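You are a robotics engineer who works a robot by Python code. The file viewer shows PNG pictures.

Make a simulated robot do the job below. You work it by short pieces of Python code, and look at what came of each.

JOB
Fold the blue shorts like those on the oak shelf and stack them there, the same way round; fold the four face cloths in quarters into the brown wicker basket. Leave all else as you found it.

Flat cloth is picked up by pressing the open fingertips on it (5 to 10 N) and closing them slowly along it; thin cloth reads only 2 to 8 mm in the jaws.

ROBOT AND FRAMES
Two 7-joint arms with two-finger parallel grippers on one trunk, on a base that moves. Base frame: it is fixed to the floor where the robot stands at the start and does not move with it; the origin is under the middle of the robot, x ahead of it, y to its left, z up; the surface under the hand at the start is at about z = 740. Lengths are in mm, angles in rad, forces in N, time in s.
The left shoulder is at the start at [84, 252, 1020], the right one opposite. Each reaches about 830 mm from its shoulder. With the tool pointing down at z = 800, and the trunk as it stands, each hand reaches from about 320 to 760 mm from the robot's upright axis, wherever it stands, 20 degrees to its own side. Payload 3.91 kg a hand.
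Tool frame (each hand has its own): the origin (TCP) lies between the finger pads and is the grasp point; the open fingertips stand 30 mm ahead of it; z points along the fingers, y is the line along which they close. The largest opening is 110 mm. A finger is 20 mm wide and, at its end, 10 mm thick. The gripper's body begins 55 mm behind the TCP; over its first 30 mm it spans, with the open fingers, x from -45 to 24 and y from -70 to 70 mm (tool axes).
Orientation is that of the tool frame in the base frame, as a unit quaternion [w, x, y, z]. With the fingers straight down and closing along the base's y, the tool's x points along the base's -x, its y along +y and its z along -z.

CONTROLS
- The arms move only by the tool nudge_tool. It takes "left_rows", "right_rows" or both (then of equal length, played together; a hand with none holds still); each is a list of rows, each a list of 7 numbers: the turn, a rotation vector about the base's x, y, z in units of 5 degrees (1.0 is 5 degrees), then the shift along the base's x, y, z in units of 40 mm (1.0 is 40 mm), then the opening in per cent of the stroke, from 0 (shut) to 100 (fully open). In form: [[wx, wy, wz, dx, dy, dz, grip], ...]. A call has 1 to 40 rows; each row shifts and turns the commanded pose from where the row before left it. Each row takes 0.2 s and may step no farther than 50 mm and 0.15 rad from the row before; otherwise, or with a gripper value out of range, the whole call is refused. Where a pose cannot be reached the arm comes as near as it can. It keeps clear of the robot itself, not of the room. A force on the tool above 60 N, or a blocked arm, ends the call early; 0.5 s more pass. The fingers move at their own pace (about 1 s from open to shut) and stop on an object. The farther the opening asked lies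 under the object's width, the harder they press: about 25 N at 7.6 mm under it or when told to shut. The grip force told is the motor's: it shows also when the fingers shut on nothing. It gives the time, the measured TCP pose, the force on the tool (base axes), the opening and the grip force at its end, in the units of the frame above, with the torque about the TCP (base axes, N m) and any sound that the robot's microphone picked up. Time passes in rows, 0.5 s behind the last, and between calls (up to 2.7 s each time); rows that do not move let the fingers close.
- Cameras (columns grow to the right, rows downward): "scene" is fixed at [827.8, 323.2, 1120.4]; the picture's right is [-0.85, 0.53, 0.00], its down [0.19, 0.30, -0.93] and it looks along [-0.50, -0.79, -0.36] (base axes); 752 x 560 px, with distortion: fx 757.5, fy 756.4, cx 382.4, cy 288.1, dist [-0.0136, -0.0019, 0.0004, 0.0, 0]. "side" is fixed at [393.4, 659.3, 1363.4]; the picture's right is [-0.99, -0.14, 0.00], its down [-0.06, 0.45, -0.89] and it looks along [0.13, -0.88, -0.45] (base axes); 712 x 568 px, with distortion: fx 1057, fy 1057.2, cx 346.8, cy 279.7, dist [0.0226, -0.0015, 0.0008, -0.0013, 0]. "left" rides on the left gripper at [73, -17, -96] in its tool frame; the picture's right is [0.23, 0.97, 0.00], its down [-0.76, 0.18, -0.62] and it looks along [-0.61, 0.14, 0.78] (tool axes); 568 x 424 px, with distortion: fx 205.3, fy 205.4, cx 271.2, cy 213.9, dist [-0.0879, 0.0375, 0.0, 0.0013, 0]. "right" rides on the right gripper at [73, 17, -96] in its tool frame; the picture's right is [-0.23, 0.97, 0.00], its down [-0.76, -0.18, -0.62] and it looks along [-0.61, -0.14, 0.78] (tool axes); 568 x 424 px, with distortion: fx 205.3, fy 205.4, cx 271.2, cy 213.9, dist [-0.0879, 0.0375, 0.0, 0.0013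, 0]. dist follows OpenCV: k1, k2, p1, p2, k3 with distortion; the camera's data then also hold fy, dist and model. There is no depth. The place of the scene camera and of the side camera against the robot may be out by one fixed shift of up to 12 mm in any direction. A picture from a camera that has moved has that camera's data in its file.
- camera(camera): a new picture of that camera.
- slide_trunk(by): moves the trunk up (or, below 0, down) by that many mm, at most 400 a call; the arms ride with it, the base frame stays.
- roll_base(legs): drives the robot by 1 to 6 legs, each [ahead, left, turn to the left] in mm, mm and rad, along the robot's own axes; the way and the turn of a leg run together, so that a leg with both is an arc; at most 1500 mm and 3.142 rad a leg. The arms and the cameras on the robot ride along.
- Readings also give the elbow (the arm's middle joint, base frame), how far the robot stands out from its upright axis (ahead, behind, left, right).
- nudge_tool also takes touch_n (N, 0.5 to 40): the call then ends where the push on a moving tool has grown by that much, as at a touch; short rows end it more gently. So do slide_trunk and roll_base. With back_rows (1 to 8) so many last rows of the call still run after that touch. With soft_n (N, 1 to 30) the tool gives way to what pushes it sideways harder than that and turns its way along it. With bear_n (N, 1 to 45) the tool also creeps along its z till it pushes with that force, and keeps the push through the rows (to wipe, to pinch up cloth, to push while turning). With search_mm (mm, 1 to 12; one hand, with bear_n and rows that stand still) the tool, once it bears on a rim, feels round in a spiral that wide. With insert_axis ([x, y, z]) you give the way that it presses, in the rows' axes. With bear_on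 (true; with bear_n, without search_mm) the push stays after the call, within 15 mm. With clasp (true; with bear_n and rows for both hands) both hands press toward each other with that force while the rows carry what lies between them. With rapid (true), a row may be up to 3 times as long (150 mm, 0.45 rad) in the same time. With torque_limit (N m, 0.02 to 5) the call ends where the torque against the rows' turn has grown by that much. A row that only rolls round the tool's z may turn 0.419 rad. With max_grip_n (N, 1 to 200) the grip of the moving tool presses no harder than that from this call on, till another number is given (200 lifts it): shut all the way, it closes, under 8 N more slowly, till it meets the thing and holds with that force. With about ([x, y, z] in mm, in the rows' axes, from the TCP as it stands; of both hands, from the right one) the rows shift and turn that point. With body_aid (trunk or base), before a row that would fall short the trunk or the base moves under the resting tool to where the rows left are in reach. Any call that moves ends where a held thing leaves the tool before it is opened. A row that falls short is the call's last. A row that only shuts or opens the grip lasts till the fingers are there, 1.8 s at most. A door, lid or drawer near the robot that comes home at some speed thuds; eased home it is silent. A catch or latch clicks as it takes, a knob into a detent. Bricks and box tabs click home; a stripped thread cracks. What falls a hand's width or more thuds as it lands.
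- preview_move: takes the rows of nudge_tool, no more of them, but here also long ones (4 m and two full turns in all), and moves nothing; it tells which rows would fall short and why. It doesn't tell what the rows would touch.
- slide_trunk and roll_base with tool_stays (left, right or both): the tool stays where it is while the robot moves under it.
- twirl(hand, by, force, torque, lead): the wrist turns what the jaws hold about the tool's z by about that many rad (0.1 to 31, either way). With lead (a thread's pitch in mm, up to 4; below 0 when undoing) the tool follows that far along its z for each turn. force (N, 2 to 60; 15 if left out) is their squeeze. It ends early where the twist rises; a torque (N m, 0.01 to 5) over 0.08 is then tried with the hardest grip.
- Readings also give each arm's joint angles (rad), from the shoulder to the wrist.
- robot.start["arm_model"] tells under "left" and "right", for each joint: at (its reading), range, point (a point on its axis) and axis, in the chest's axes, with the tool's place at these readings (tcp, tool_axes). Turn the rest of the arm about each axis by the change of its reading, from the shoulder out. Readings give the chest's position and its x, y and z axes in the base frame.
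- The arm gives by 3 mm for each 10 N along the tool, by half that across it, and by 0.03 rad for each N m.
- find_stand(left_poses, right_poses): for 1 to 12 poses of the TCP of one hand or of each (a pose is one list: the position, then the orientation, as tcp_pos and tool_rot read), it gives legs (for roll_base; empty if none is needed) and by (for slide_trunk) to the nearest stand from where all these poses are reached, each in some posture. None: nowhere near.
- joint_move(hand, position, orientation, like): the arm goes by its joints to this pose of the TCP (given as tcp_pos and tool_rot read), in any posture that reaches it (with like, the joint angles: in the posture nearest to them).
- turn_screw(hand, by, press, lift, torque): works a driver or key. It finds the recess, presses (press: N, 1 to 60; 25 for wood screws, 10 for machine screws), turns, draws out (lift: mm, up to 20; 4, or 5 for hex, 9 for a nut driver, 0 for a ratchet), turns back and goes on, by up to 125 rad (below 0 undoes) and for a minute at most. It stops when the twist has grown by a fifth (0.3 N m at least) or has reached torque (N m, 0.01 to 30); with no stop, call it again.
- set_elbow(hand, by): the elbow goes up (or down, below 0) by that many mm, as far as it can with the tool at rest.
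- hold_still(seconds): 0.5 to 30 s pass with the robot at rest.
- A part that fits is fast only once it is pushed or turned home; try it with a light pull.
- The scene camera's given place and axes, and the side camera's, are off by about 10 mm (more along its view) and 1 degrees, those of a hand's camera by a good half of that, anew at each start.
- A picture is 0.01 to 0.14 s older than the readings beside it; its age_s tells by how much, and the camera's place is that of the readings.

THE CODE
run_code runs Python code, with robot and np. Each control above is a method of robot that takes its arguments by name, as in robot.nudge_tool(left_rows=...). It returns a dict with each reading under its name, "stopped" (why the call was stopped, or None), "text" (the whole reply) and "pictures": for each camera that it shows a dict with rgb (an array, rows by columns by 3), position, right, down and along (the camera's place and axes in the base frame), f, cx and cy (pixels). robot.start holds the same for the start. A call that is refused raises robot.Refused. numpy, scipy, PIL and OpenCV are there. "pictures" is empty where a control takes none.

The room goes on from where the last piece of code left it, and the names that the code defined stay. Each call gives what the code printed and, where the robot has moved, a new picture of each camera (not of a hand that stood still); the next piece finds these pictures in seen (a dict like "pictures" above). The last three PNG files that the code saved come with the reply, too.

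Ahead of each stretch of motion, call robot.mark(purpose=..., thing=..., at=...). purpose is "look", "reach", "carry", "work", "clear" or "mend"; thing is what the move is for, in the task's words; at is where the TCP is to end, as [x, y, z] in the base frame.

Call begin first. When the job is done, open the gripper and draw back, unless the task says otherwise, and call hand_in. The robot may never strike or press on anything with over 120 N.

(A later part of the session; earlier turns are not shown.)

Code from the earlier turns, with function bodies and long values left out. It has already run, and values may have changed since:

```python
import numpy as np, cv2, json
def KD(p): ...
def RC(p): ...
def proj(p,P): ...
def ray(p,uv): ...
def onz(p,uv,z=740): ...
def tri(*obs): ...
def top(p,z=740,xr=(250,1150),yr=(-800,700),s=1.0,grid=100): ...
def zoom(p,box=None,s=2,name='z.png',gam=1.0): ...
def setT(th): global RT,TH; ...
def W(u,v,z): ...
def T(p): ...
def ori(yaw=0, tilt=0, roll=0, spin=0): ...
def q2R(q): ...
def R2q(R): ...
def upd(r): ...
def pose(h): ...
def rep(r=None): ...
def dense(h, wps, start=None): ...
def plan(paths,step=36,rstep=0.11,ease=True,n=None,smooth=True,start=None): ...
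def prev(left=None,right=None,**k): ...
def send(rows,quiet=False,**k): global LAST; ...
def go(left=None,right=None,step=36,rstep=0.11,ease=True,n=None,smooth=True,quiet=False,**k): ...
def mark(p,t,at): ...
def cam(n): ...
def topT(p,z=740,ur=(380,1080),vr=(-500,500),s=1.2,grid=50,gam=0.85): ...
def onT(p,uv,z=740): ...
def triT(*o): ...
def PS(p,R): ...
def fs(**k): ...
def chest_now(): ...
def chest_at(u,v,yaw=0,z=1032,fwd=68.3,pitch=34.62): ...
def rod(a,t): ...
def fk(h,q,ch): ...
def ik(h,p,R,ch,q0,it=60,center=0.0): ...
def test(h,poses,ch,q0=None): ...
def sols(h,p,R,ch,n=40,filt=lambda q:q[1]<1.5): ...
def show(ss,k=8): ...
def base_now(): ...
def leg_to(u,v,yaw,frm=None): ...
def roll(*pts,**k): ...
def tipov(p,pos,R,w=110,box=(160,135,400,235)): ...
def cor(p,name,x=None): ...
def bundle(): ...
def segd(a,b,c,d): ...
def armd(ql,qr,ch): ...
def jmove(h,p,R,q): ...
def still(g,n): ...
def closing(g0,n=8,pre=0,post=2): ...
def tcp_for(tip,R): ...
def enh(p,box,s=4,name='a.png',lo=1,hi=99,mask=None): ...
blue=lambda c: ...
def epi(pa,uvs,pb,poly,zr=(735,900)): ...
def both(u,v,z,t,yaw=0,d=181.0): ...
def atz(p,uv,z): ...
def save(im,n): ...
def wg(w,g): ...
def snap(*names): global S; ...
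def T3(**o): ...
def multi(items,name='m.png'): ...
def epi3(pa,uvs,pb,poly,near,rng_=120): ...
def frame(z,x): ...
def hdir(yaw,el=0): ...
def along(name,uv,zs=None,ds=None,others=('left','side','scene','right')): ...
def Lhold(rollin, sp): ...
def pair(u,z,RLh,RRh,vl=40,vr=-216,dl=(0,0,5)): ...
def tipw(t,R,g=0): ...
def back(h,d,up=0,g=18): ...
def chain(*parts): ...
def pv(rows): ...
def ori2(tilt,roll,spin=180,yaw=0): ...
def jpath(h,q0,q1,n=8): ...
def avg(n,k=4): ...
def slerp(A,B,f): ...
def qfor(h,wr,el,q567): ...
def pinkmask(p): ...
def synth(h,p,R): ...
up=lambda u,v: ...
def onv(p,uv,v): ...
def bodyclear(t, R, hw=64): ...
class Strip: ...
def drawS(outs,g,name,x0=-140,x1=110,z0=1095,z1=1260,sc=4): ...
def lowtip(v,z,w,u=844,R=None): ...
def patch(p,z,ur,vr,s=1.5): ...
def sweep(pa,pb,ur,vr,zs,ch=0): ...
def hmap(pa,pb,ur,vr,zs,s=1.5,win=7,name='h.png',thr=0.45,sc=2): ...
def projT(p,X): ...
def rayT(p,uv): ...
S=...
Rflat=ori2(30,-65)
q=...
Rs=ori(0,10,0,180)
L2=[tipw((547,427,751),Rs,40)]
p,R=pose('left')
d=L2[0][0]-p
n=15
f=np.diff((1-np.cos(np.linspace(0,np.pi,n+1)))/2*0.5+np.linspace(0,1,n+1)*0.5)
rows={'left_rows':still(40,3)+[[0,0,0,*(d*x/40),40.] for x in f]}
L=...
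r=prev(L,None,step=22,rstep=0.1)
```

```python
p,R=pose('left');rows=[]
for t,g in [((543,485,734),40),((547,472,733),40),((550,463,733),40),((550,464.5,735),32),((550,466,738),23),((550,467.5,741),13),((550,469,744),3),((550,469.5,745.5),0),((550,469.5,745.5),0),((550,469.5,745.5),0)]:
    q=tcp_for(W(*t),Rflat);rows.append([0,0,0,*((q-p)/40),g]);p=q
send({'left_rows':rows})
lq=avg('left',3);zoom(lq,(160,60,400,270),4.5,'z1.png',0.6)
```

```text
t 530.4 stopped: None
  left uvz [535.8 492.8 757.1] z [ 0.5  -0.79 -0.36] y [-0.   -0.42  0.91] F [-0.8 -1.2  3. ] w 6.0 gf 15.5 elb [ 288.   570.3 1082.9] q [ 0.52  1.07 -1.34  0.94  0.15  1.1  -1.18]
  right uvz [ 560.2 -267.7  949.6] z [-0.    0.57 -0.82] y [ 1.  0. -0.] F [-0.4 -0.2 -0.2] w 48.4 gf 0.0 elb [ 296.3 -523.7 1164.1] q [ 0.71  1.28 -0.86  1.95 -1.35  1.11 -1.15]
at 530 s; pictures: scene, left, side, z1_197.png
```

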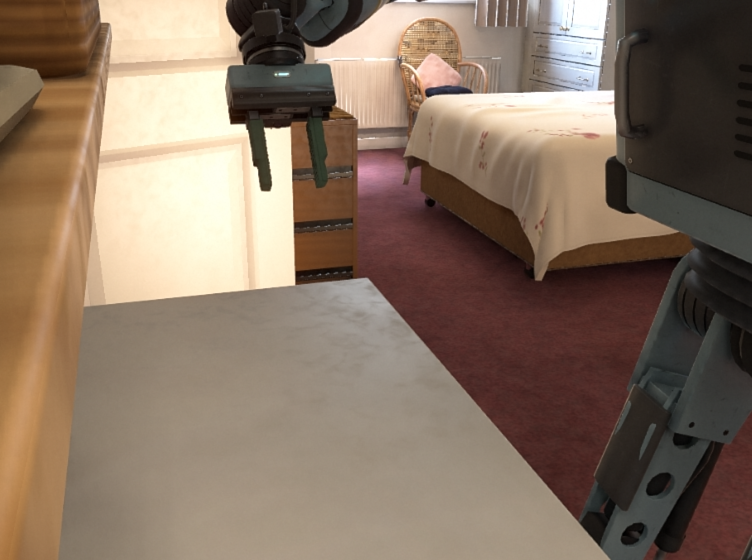

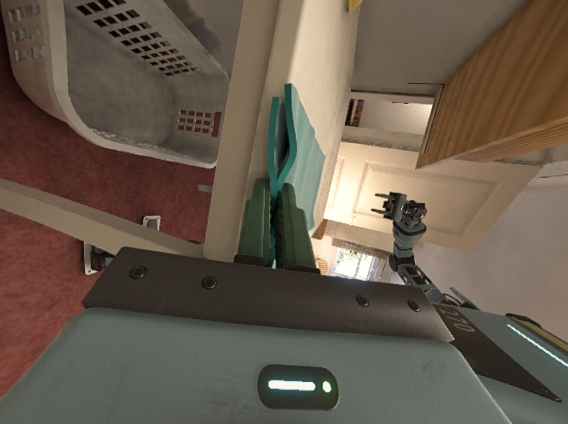

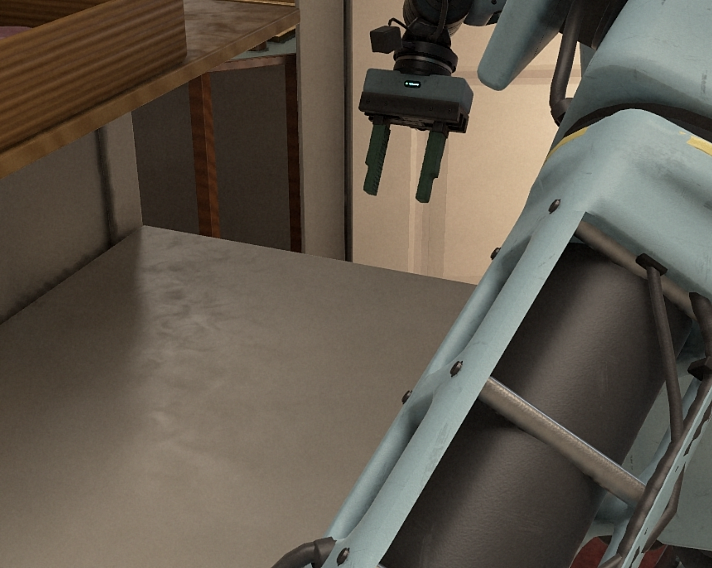

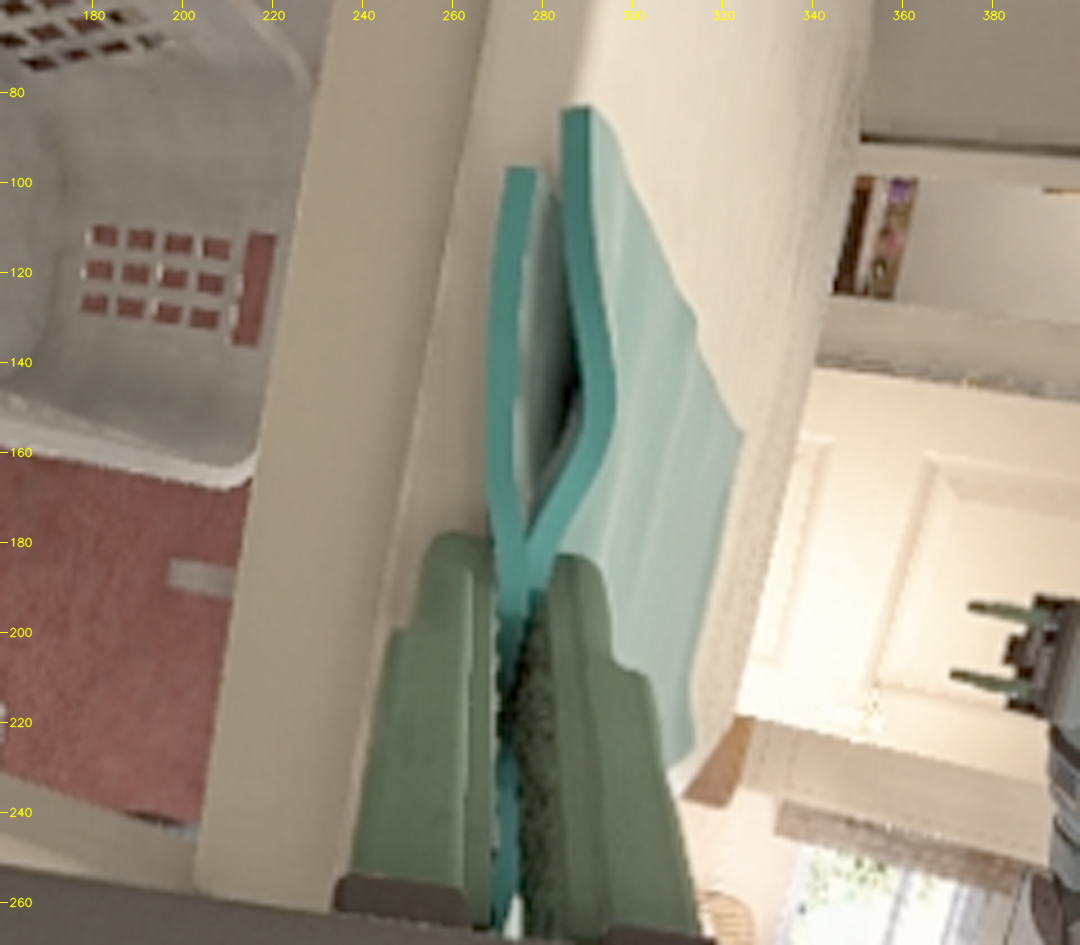

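```python
Rc=ori2(30,-62,180,-3)
wayA=[((552,455,790),Rflat),((560,375,900),Rflat),((575,280,1010),Rflat),((592,205,1110),Rflat),((615,135,1290),Rc),((640,95,1425),Rc),((720,68,1458),Rc),((815,64,1450),Rc),((860,62,1420),Rc)]
L=[tipw(t,R) for t,R in wayA]
q=test('left',[w[:2] for w in L],chest_now())
wayB=[((862,60,1393),Rc),((862,36,1382),Rc),((862,14,1362),ori2(30,-60,180,-3)),((862,-20,1317),ori2(30,-55,180,-3)),((862,-50,1280),ori2(30,-50,180,-3)),((862,-70,1254),ori2(30,-46,180,-3))]
LB=[tipw(t,R) for t,R in wayB]
q=test('left',[w[:2] for w in LB],chest_now(),q0=q)
r=prev(L+LB,None,step=40)
```

```text
left [537.  478.5 801. ] err 0.0 0.0 q [ 0.52  1.22 -1.32  1.23  0.17  0.96 -1.17] elbow [ 272.  595. 1126.] wrist [442. 628. 870.]
left [545.  398.5 911. ] err 0.0 0.0 q [ 0.59  1.47 -1.28  1.81  0.19  0.59 -1.09] elbow [ 248.  620. 1203.] wrist [450. 548. 980.]
left [ 560.   303.5 1021. ] err 0.0 0.0 q [ 0.77  1.53 -1.19  2.22 -0.22  0.23 -0.5 ] elbow [ 247.  623. 1228.] wrist [ 465.  453. 1090.]
left [ 577.   228.5 1121. ] err 0.0 0.0 q [ 1.31  1.42 -1.38  2.4  -1.72  0.27  1.29] elbow [ 290.  616. 1227.] wrist [ 482.  378. 1190.]
left [ 601.2  158.7 1302.2] err 0.0 0.0 q [ 1.72  1.07 -1.11  2.27 -1.53  0.79  1.59] elbow [ 398.  572. 1267.] wrist [ 514.  309. 1380.]
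left [ 626.2  118.7 1437.2] err 0.0 0.0 q [ 1.99  0.78 -1.04  1.92 -1.4   1.03  1.61] elbow [ 458.  507. 1336.] wrist [ 539.  269. 1514.]
left [ 706.2   91.7 1470.2] err 0.0 0.0 q [ 2.02  0.56 -1.07  1.54 -1.38  1.07  1.4 ] elbow [ 494.  448. 1354.] wrist [ 619.  242. 1548.]
left [ 801.2   87.7 1462.2] err 0.1 0.0 q [ 2.    0.37 -1.07  1.1  -1.33  1.1   1.08] elbow [ 519.  389. 1354.] wrist [ 714.  238. 1539.]
left [ 846.2   85.7 1432.2] err 0.0 0.0 q [ 1.96  0.28 -1.06  0.89 -1.32  1.09  0.9 ] elbow [ 530.  360. 1344.] wrist [ 759.  236. 1509.]
left [ 848.2   83.7 1405.2] err 0.0 0.0 q [ 1.9   0.31 -1.07  0.97 -1.33  1.04  0.92] elbow [ 532.  370. 1326.] wrist [ 761.  234. 1482.]
left [ 848.2   59.7 1394.2] err 0.0 0.0 q [ 1.89  0.28 -1.09  0.98 -1.36  1.    0.95] elbow [ 536.  359. 1322.] wrist [ 761.  210. 1471.]
left [ 848.2   37.3 1375. ] err 0.0 0.0 q [ 1.88  0.25 -1.13  0.99 -1.39  0.97  0.97] elbow [ 539.  348. 1318.] wrist [ 761.  185. 1457.]
left [ 848.1    2.  1331.9] err 0.1 0.0 q [ 1.86  0.19 -1.2   1.   -1.46  0.94  1.01] elbow [ 543.  327. 1309.] wrist [ 760.  142. 1426.]
left [ 848.1  -29.3 1296.7] err 0.1 0.0 q [ 1.85  0.11 -1.27  0.96 -1.52  0.93  1.03] elbow [ 546.  301. 1305.] wrist [ 760.  102. 1402.]
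left [ 848.   -50.6 1272. ] err 0.0 0.0 q [ 1.85  0.05 -1.31  0.91 -1.56  0.93  1.03] elbow [ 546.  279. 1303.] wrist [ 759.   73. 1386.]
33 rows: every row is in reach
at 530 s; pictures: scene, side
```

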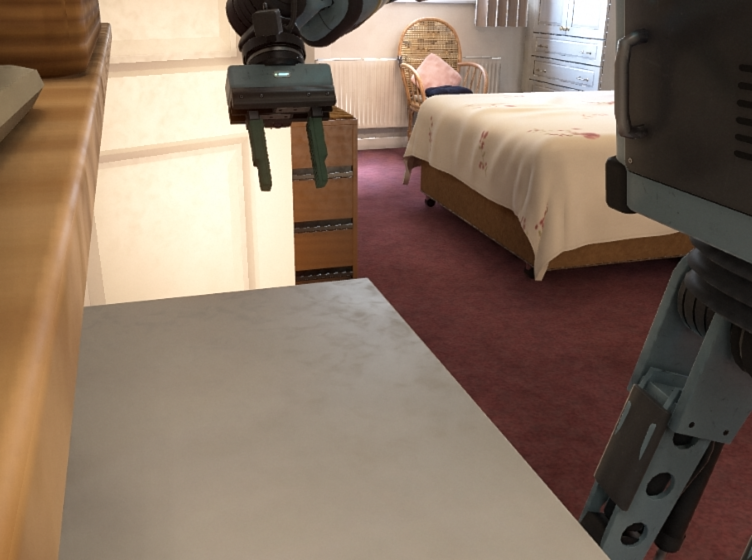

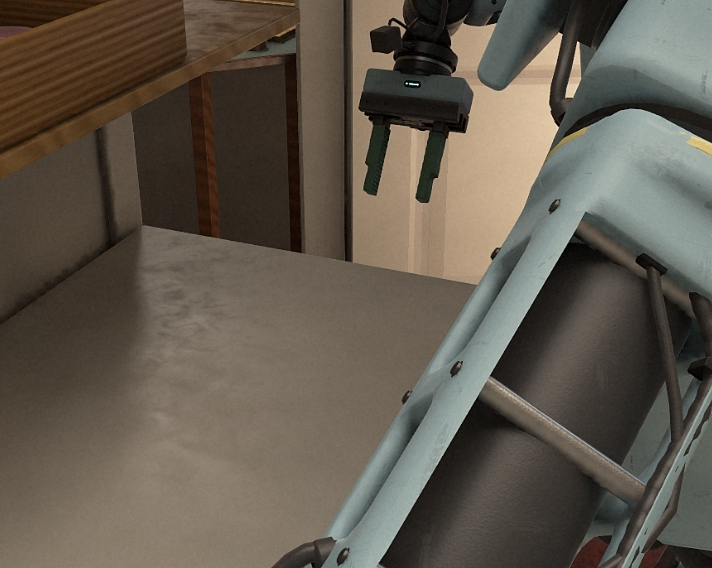

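```python
wayA=[((552,455,790),Rflat),((560,375,900),ori2(30,-52)),((575,280,1010),ori2(30,-42)),((592,205,1110),ori2(30,-45)),((615,135,1290),ori2(30,-56,180,-2)),((640,95,1425),Rc),((720,68,1458),Rc),((815,64,1450),Rc),((860,62,1420),Rc)]
L=[tipw(t,R) for t,R in wayA]
q=test('left',[w[:2] for w in L[:5]],chest_now())
r=prev(L,None,step=32)
if 'fall short' not in r['text']:
    mark('carry','teal face cloth',L[-1][0])
    go(L,None,step=32)
    lq=avg('left',1);zoom(lq,(60,20,400,270),3.5,'z1.png',0.6)
```

```text
left [537.  478.5 801. ] err 0.0 0.0 q [ 0.52  1.22 -1.32  1.23  0.17  0.96 -1.17] elbow [ 272.  595. 1126.] wrist [442. 628. 870.]
left [545.  395.5 916. ] err 0.0 0.0 q [ 0.66  1.54 -1.29  1.96 -0.1   0.33 -0.89] elbow [ 242.  624. 1223.] wrist [ 450.  525. 1017.]
left [ 560.   297.4 1029.3] err 0.0 0.0 q [ 0.96  1.51 -1.18  2.38 -1.95  0.48  1.15] elbow [ 257.  622. 1229.] wrist [ 465.  408. 1152.]
left [ 577.   223.4 1128.4] err 0.0 0.0 q [ 1.17  1.28 -1.01  2.46 -1.91  0.83  1.44] elbow [ 326.  603. 1205.] wrist [ 482.  340. 1245.]
left [ 600.8  157.  1304.5] err 0.0 0.0 q [ 1.55  0.94 -0.84  2.26 -1.61  1.08  1.61] elbow [ 429.  548. 1237.] wrist [ 510.  297. 1397.]
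34 rows: every row is in reach
t 538.0 stopped: None
  left uvz [ 845.8   86.5 1430.8] z [ 0.46 -0.79 -0.41] y [-0.02 -0.47  0.88] F [ 0.  -0.4 -0.3] w 5.2 gf 23.9 elb [ 537.7  348.9 1324.9] q [ 1.88  0.24 -0.85  0.91 -1.52  1.18  0.93]
  right uvz [ 560.3 -267.4  949.8] z [-0.    0.57 -0.82] y [ 1.  0. -0.] F [-0.3 -0.3 -0.6] w 48.4 gf 0.1 elb [ 296.3 -523.7 1164.1] q [ 0.71  1.28 -0.86  1.95 -1.35  1.11 -1.15]
at 539 s; pictures: scene, left, side, z1_198.png
```

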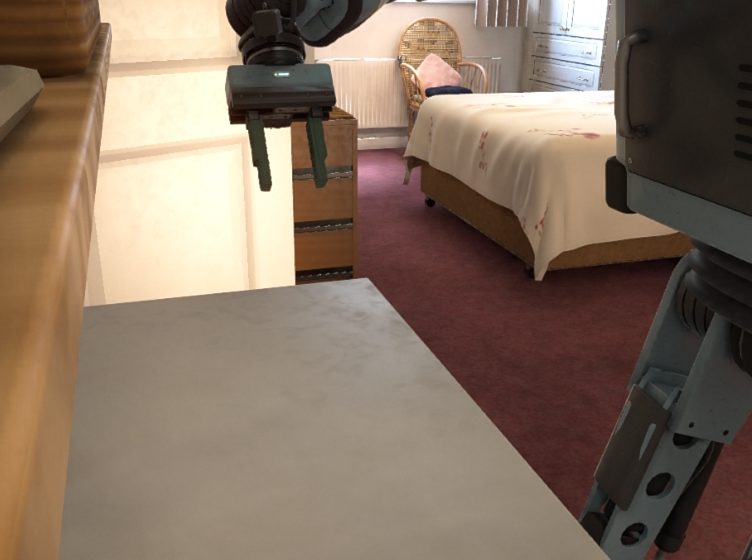

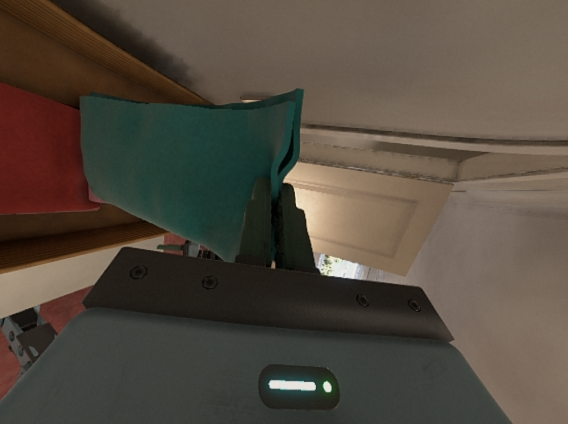

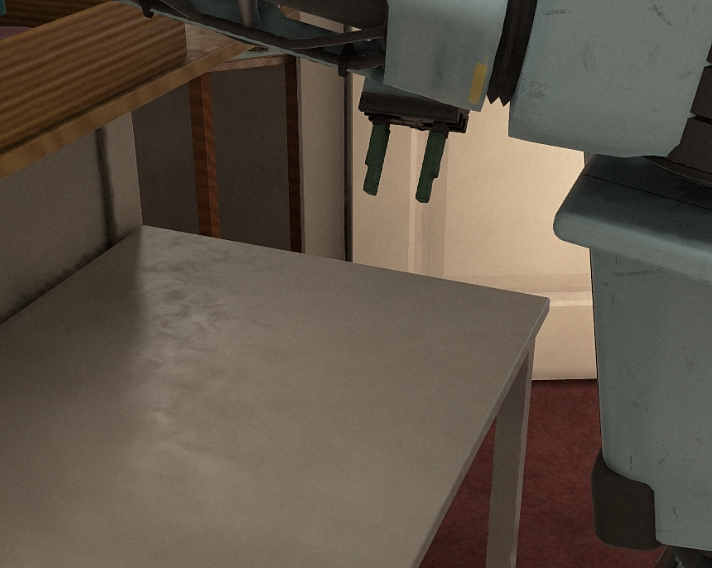

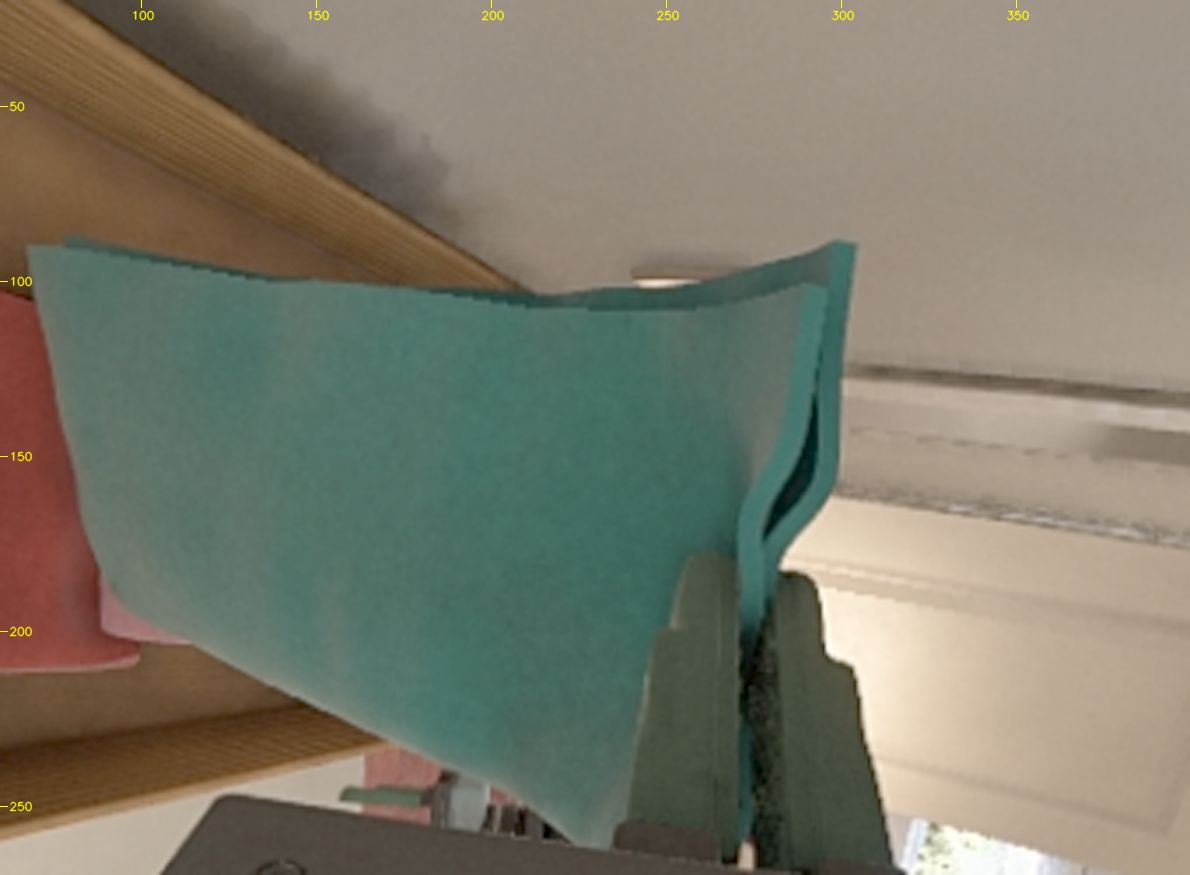

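```python
lq=snap('left')['left'];zoom(lq,(40,60,200,230),5,'z1.png',0.6)
for z in(1158,1168): print(onT(lq,[(68,90),(79,87),(78,140),(85,175),(96,195)],z))
print(onT(lq,[(89,200),(110,203)],1128), onT(lq,[(98,207),(60,211)],1116))
```

```text
[[ 928.2   69.8 1158. ]
 [ 935.8   60.5 1158. ]
 [ 876.3   61.9 1158. ]
 [ 834.7   54.7 1158. ]
 [ 808.6   42.  1158. ]]
[[ 926.2   74.1 1168. ]
 [ 933.7   65.  1168. ]
 [ 876.1   66.4 1168. ]
 [ 835.7   59.5 1168. ]
 [ 810.5   47.2 1168. ]]
[[ 795.6   35.5 1128. ]
 [ 789.6    6.8 1128. ]] [[ 781.4   17.5 1116. ]
 [ 779.1   62.6 1116. ]]
at 541 s; pictures: z1_199.png
```

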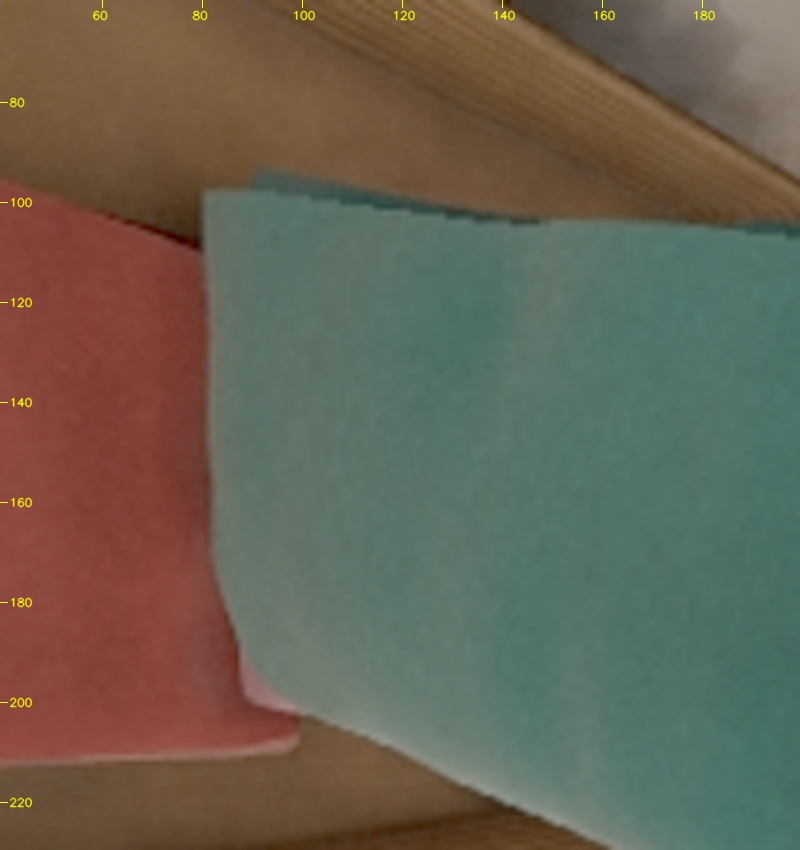

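```python
U=854
wayB=[((U+1,52,1399),Rc),((U,38,1388),Rc),((U,8,1366),ori2(30,-60,180,-3)),((U,-30,1313),ori2(30,-55,180,-3)),((U,-58,1280),ori2(30,-50,180,-3)),((U,-76,1256),ori2(30,-46,180,-3))]
LB=[tipw(t,R) for t,R in wayB]
r=prev(LB,None,step=16)
if 'fall short' not in r['text']:
    mark('work','teal face cloth',LB[-1][0])
    go(LB,None,step=16)
    lq2=avg('left',3);zoom(lq2,(0,10,340,270),3.5,'z1.png',0.6);save(topT(lq2,1140,(740,980),(-130,130),3,20),'t1.png')
```

```text
15 rows: every row is in reach
t 544.0 stopped: None
  left uvz [ 839.9  -56.9 1275.2] z [ 0.47 -0.65 -0.6 ] y [-0.04 -0.7   0.72] F [-0.1 -0.9  0.1] w 5.2 gf 25.0 elb [ 547.9  271.1 1280.1] q [ 1.76  0.01 -1.12  0.95 -1.76  1.04  1.06]
  right uvz [ 560.3 -267.5  949.6] z [-0.    0.57 -0.82] y [ 1.  0. -0.] F [-0.4 -0.2 -0.5] w 48.4 gf 0.0 elb [ 296.3 -523.7 1164.1] q [ 0.71  1.28 -0.86  1.95 -1.35  1.11 -1.15]
at 544 s; pictures: scene, left, side, z1_200.png, t1_201.png
```

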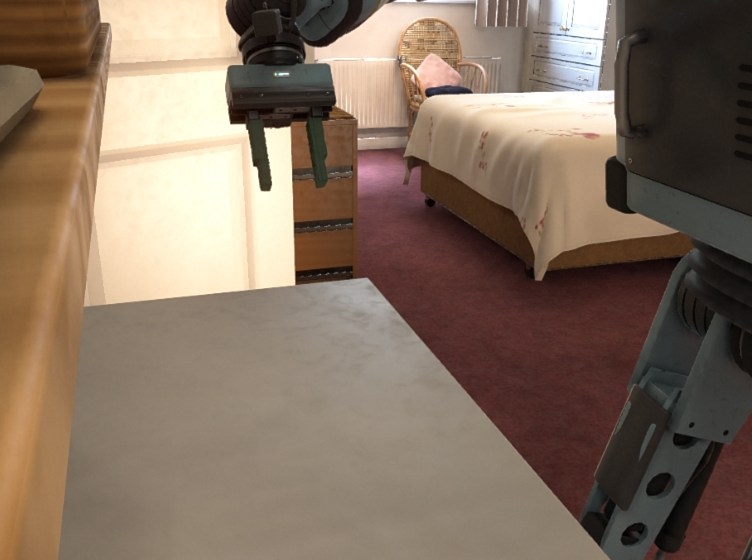

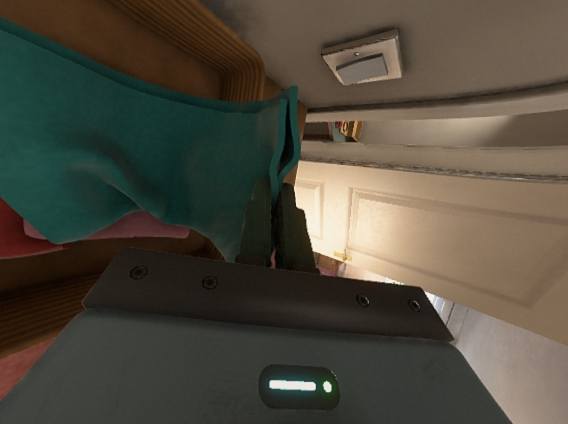

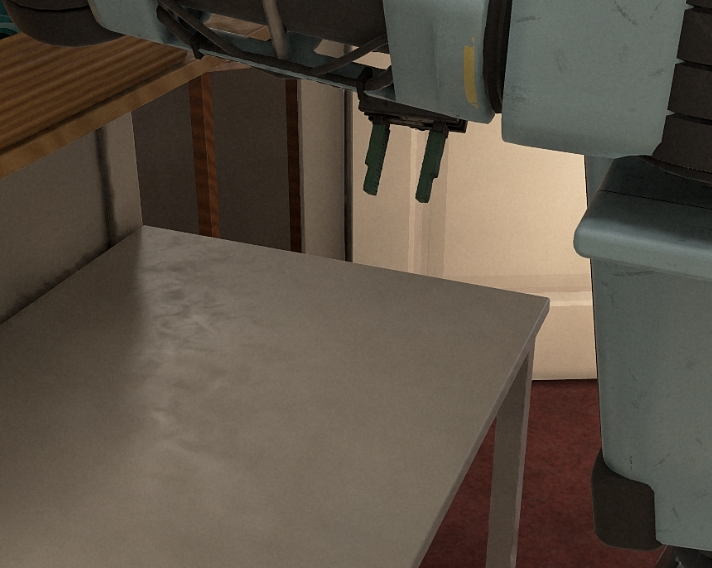

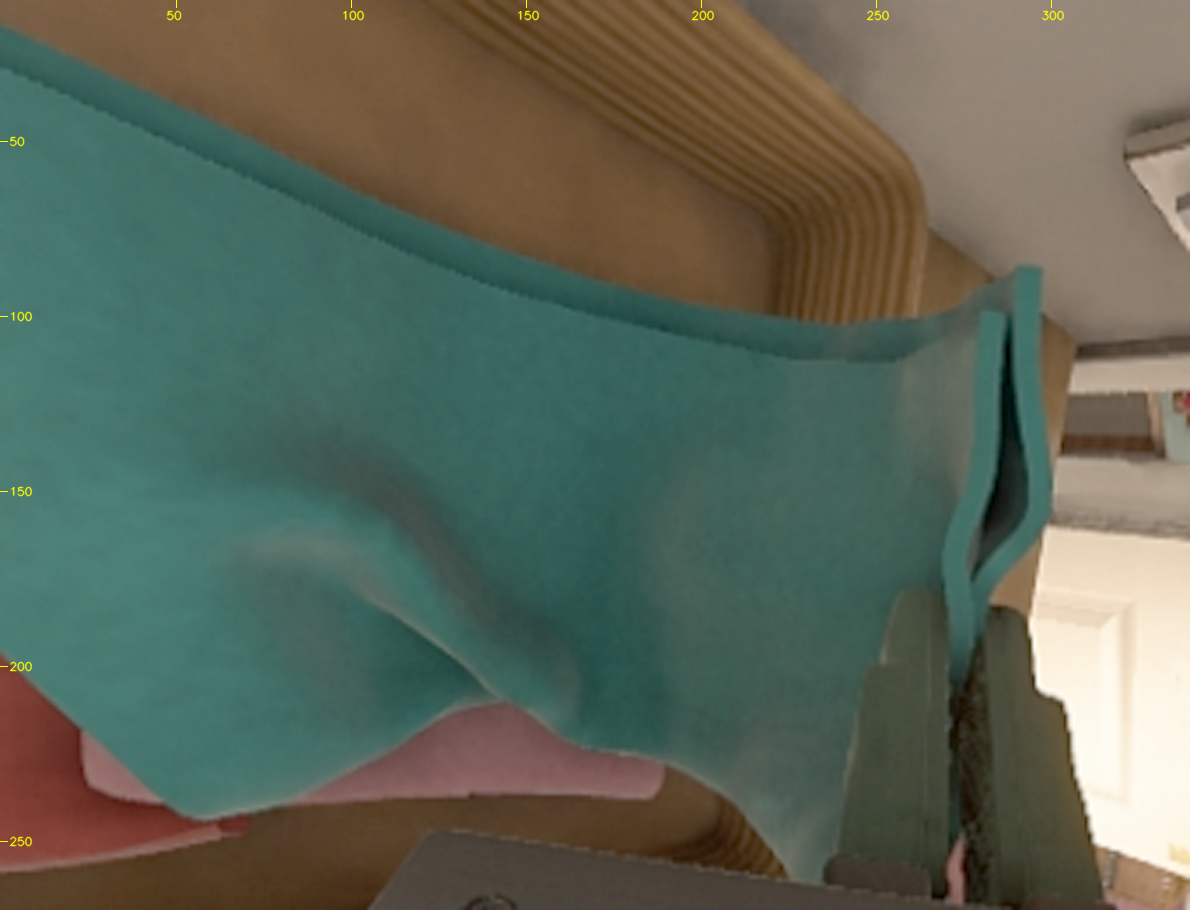

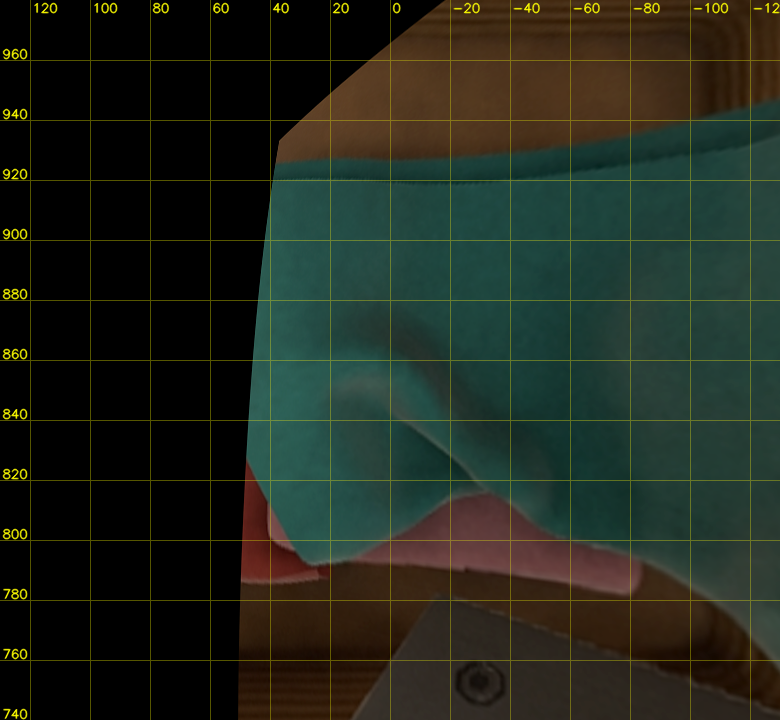

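```python
LB=[tipw((U,-78,1285),ori2(30,-52,180,-3)),tipw((U,-62,1322),ori2(30,-60,180,-3))]
r=prev(LB,None,step=16)
if 'fall short' not in r['text']:
    mark('mend','teal face cloth',LB[-1][0])
    go(LB,None,step=14)
    lq3=avg('left',3);zoom(lq3,(0,10,340,270),3.5,'z1.png',0.6);save(topT(lq3,1140,(740,980),(-130,130),3,20),'t1.png')
```

```text
6 rows: every row is in reach
t 545.7 stopped: None
  left uvz [ 839.9  -38.7 1334.3] z [ 0.46 -0.77 -0.43] y [-0.02 -0.5   0.87] F [ 0.  -0.4 -0.6] w 5.2 gf 25.2 elb [ 549.   294.9 1279.1] q [ 1.75  0.08 -0.99  1.   -1.68  0.96  1.09]
  right uvz [ 560.2 -267.6  949.5] z [-0.    0.57 -0.82] y [ 1.  0. -0.] F [-0.4 -0.4 -0.5] w 48.4 gf 0.1 elb [ 296.3 -523.7 1164.1] q [ 0.71  1.28 -0.86  1.95 -1.35  1.11 -1.15]
at 546 s; pictures: scene, left, side, z1_202.png, t1_203.png
```

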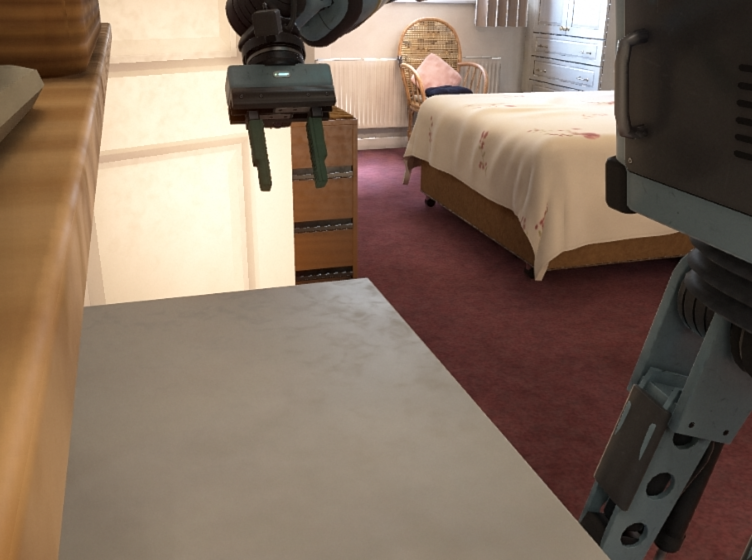

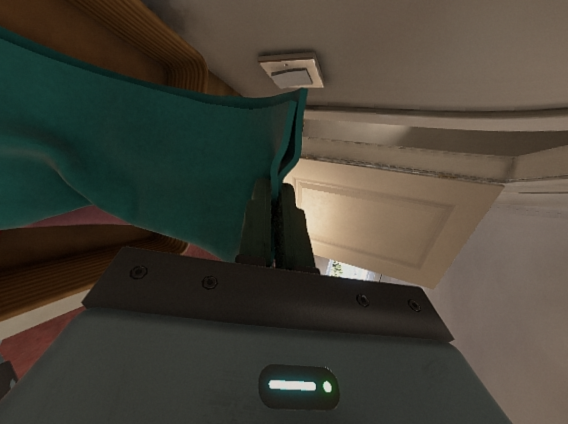

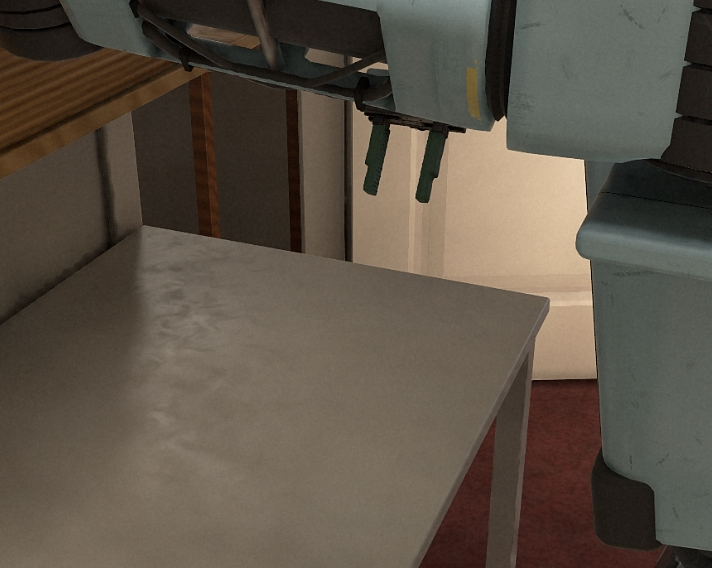

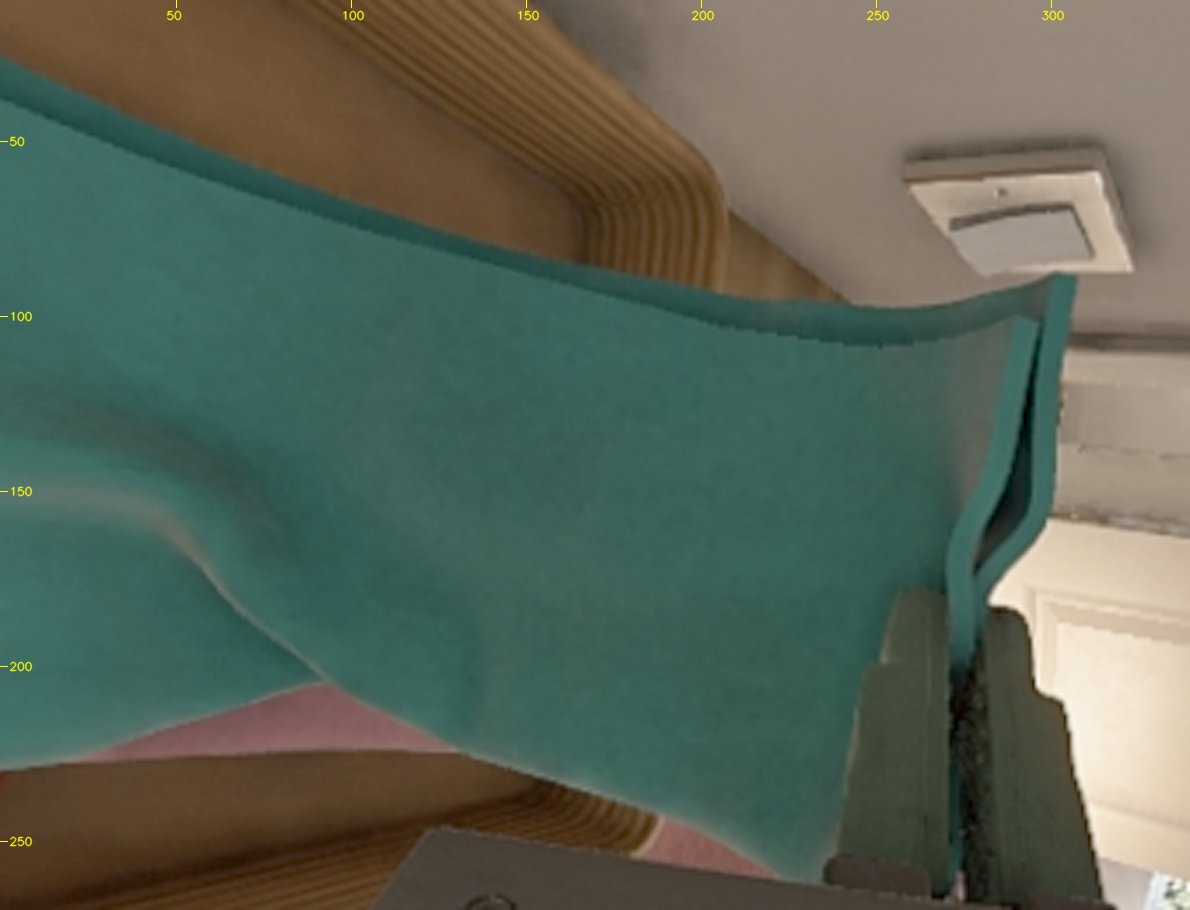

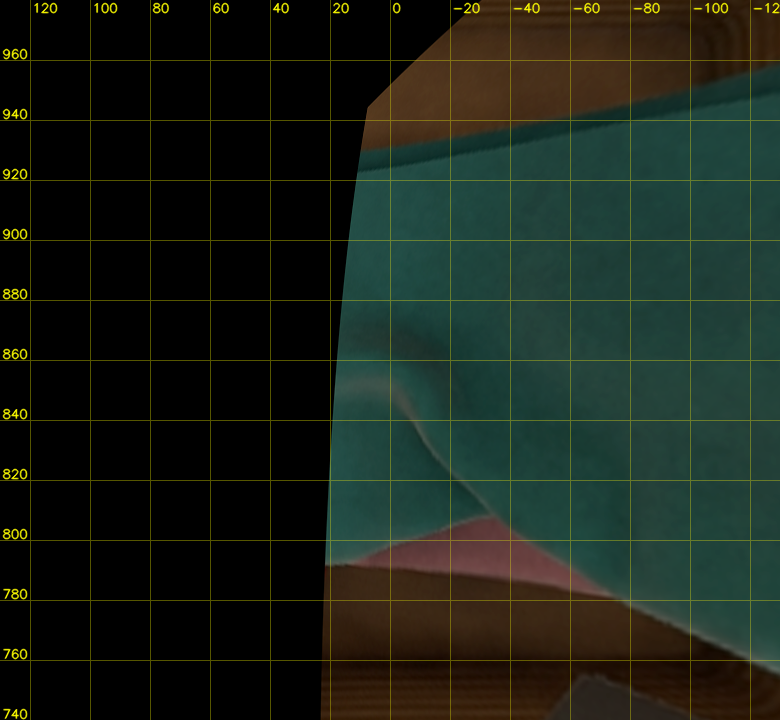

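```python
LB=[tipw((U,-80,1296),ori2(30,-32,180,-3))]
r=prev(LB,None,step=16,rstep=0.08)
if 'fall short' not in r['text']:
    go(LB,None,step=14,rstep=0.08)
    lq4=avg('left',4);zoom(lq4,(0,10,340,270),3.5,'z1.png',0.6);save(topT(lq4,1140,(740,980),(-130,130),3,20),'t1.png')
```

```text
8 rows: every row is in reach
t 547.9 stopped: None
  left uvz [ 839.7  -65.1 1318.7] z [ 0.47 -0.49 -0.73] y [-0.05 -0.85  0.53] F [-0.5 -0.5 -0.2] w 5.2 gf 24.7 elb [ 525.8  206.2 1343. ] q [ 1.96 -0.18 -1.16  0.58 -1.73  1.23  0.87]
  right uvz [ 560.3 -267.5  949.5] z [-0.    0.57 -0.82] y [ 1.  0. -0.] F [-0.4 -0.4 -0.4] w 48.4 gf 0.1 elb [ 296.3 -523.7 1164.1] q [ 0.71  1.28 -0.86  1.95 -1.35  1.11 -1.15]
at 548 s; pictures: scene, left, side, z1_204.png, t1_205.png
```

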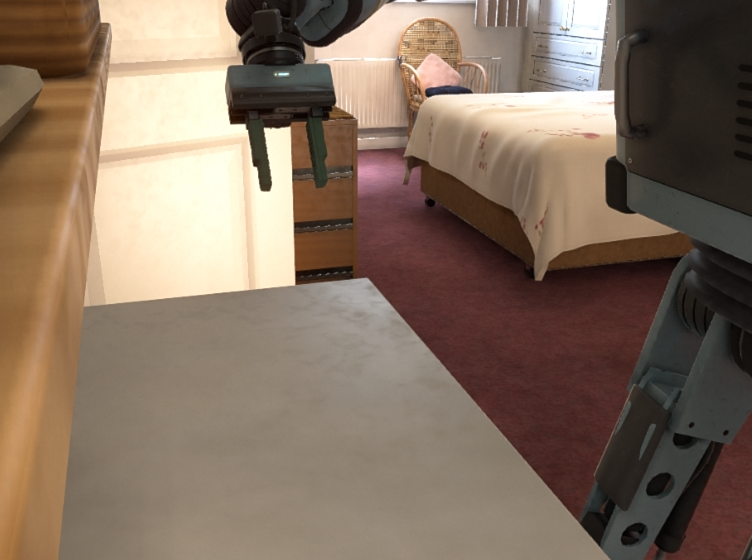

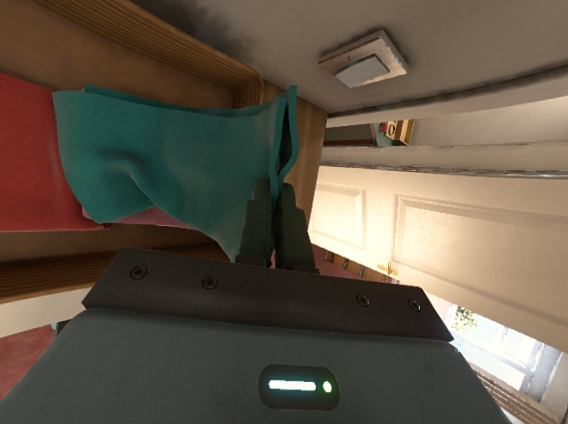

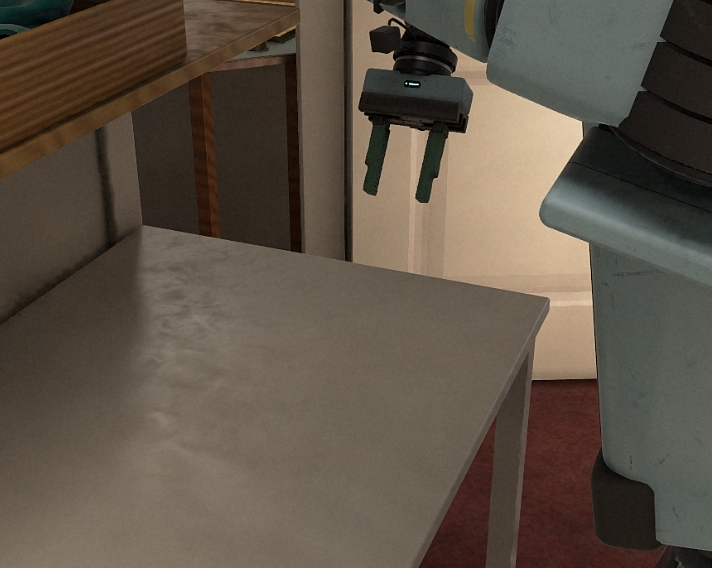

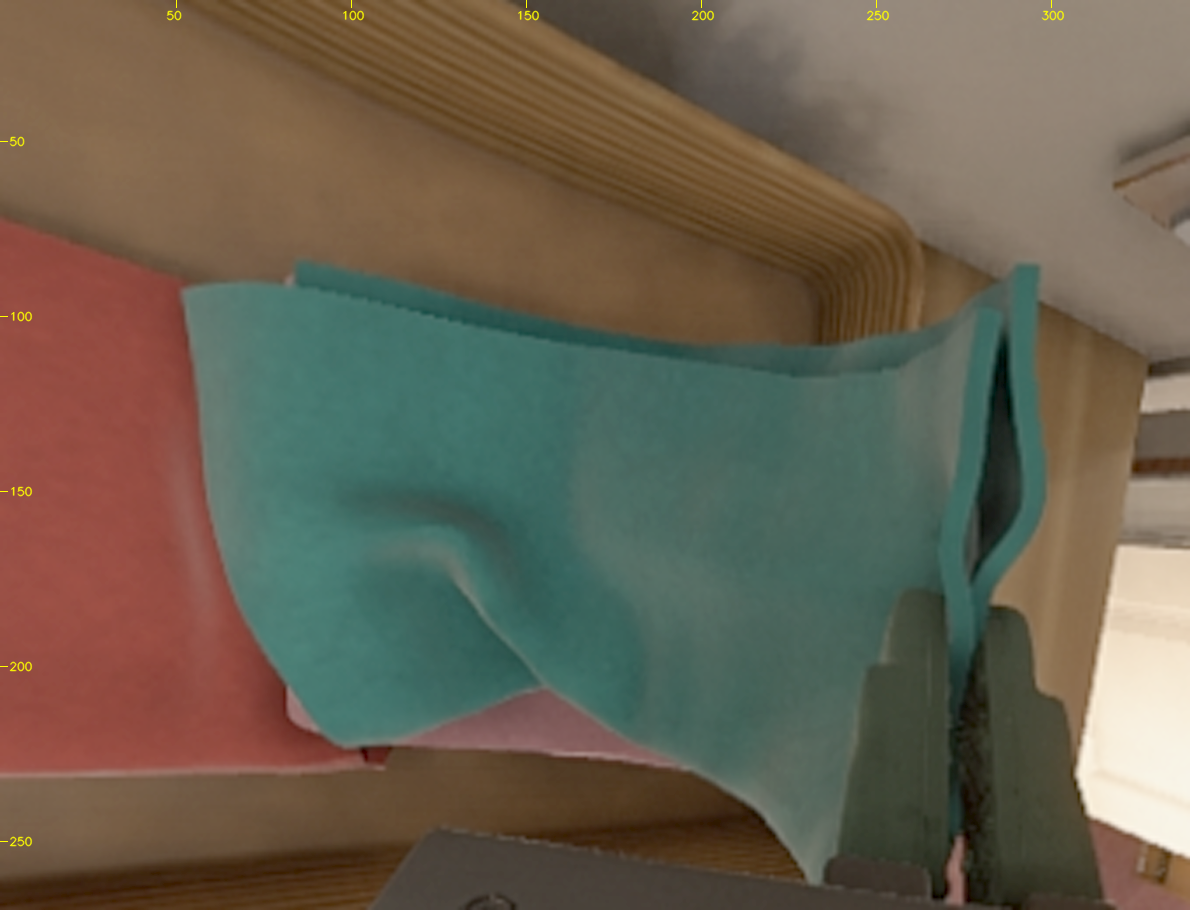

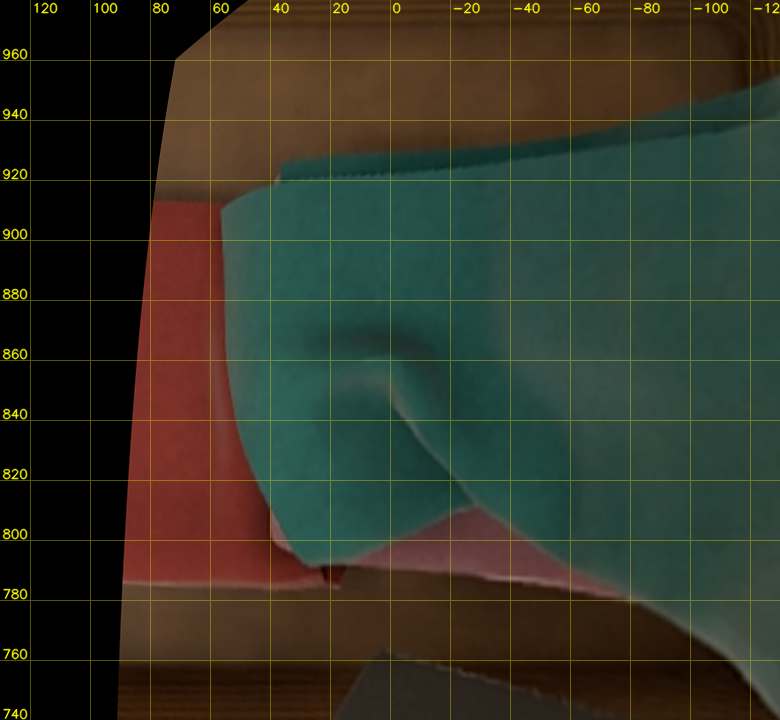

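```python
Rd=ori2(30,-52,180,-3)
LB=[tipw((U,-30,1358),ori2(30,-42,180,-3)),tipw((U,35,1404),Rd),tipw((U,72,1404),Rd)]
LC=[tipw((U,58,1382),Rd),tipw((U,20,1372),Rd),tipw((U,-18,1365),ori2(30,-48,180,-3))]
LD=[tipw((U,-58,1336),ori2(30,-45,180,-3)),tipw((U,-88,1303),ori2(30,-44,180,-3)),tipw((U,-96,1270),ori2(30,-42,180,-3))]
r=prev(LB+LC+LD,None,step=18)
if 'fall short' not in r['text']:
    go(LB,None,step=18,rstep=0.08)
    lq5=snap('left')['left'];zoom(lq5,(0,10,340,270),3.5,'z1.png',0.6)
```

```text
25 rows: every row is in reach
t 550.9 stopped: None
  left uvz [ 840.5   93.6 1419.6] z [ 0.46 -0.71 -0.53] y [-0.03 -0.61  0.79] F [-0.1 -0.9 -0.2] w 5.2 gf 24.7 elb [ 533.3  349.7 1339.9] q [ 1.93  0.24 -0.94  0.9  -1.54  1.26  0.9 ]
  right uvz [ 560.3 -267.5  949.5] z [-0.    0.57 -0.82] y [ 1.  0. -0.] F [-0.3 -0.3 -0.6] w 48.4 gf 0.0 elb [ 296.3 -523.7 1164.1] q [ 0.71  1.28 -0.86  1.95 -1.35  1.11 -1.15]
at 552 s; pictures: scene, left, side, z1_206.png
```

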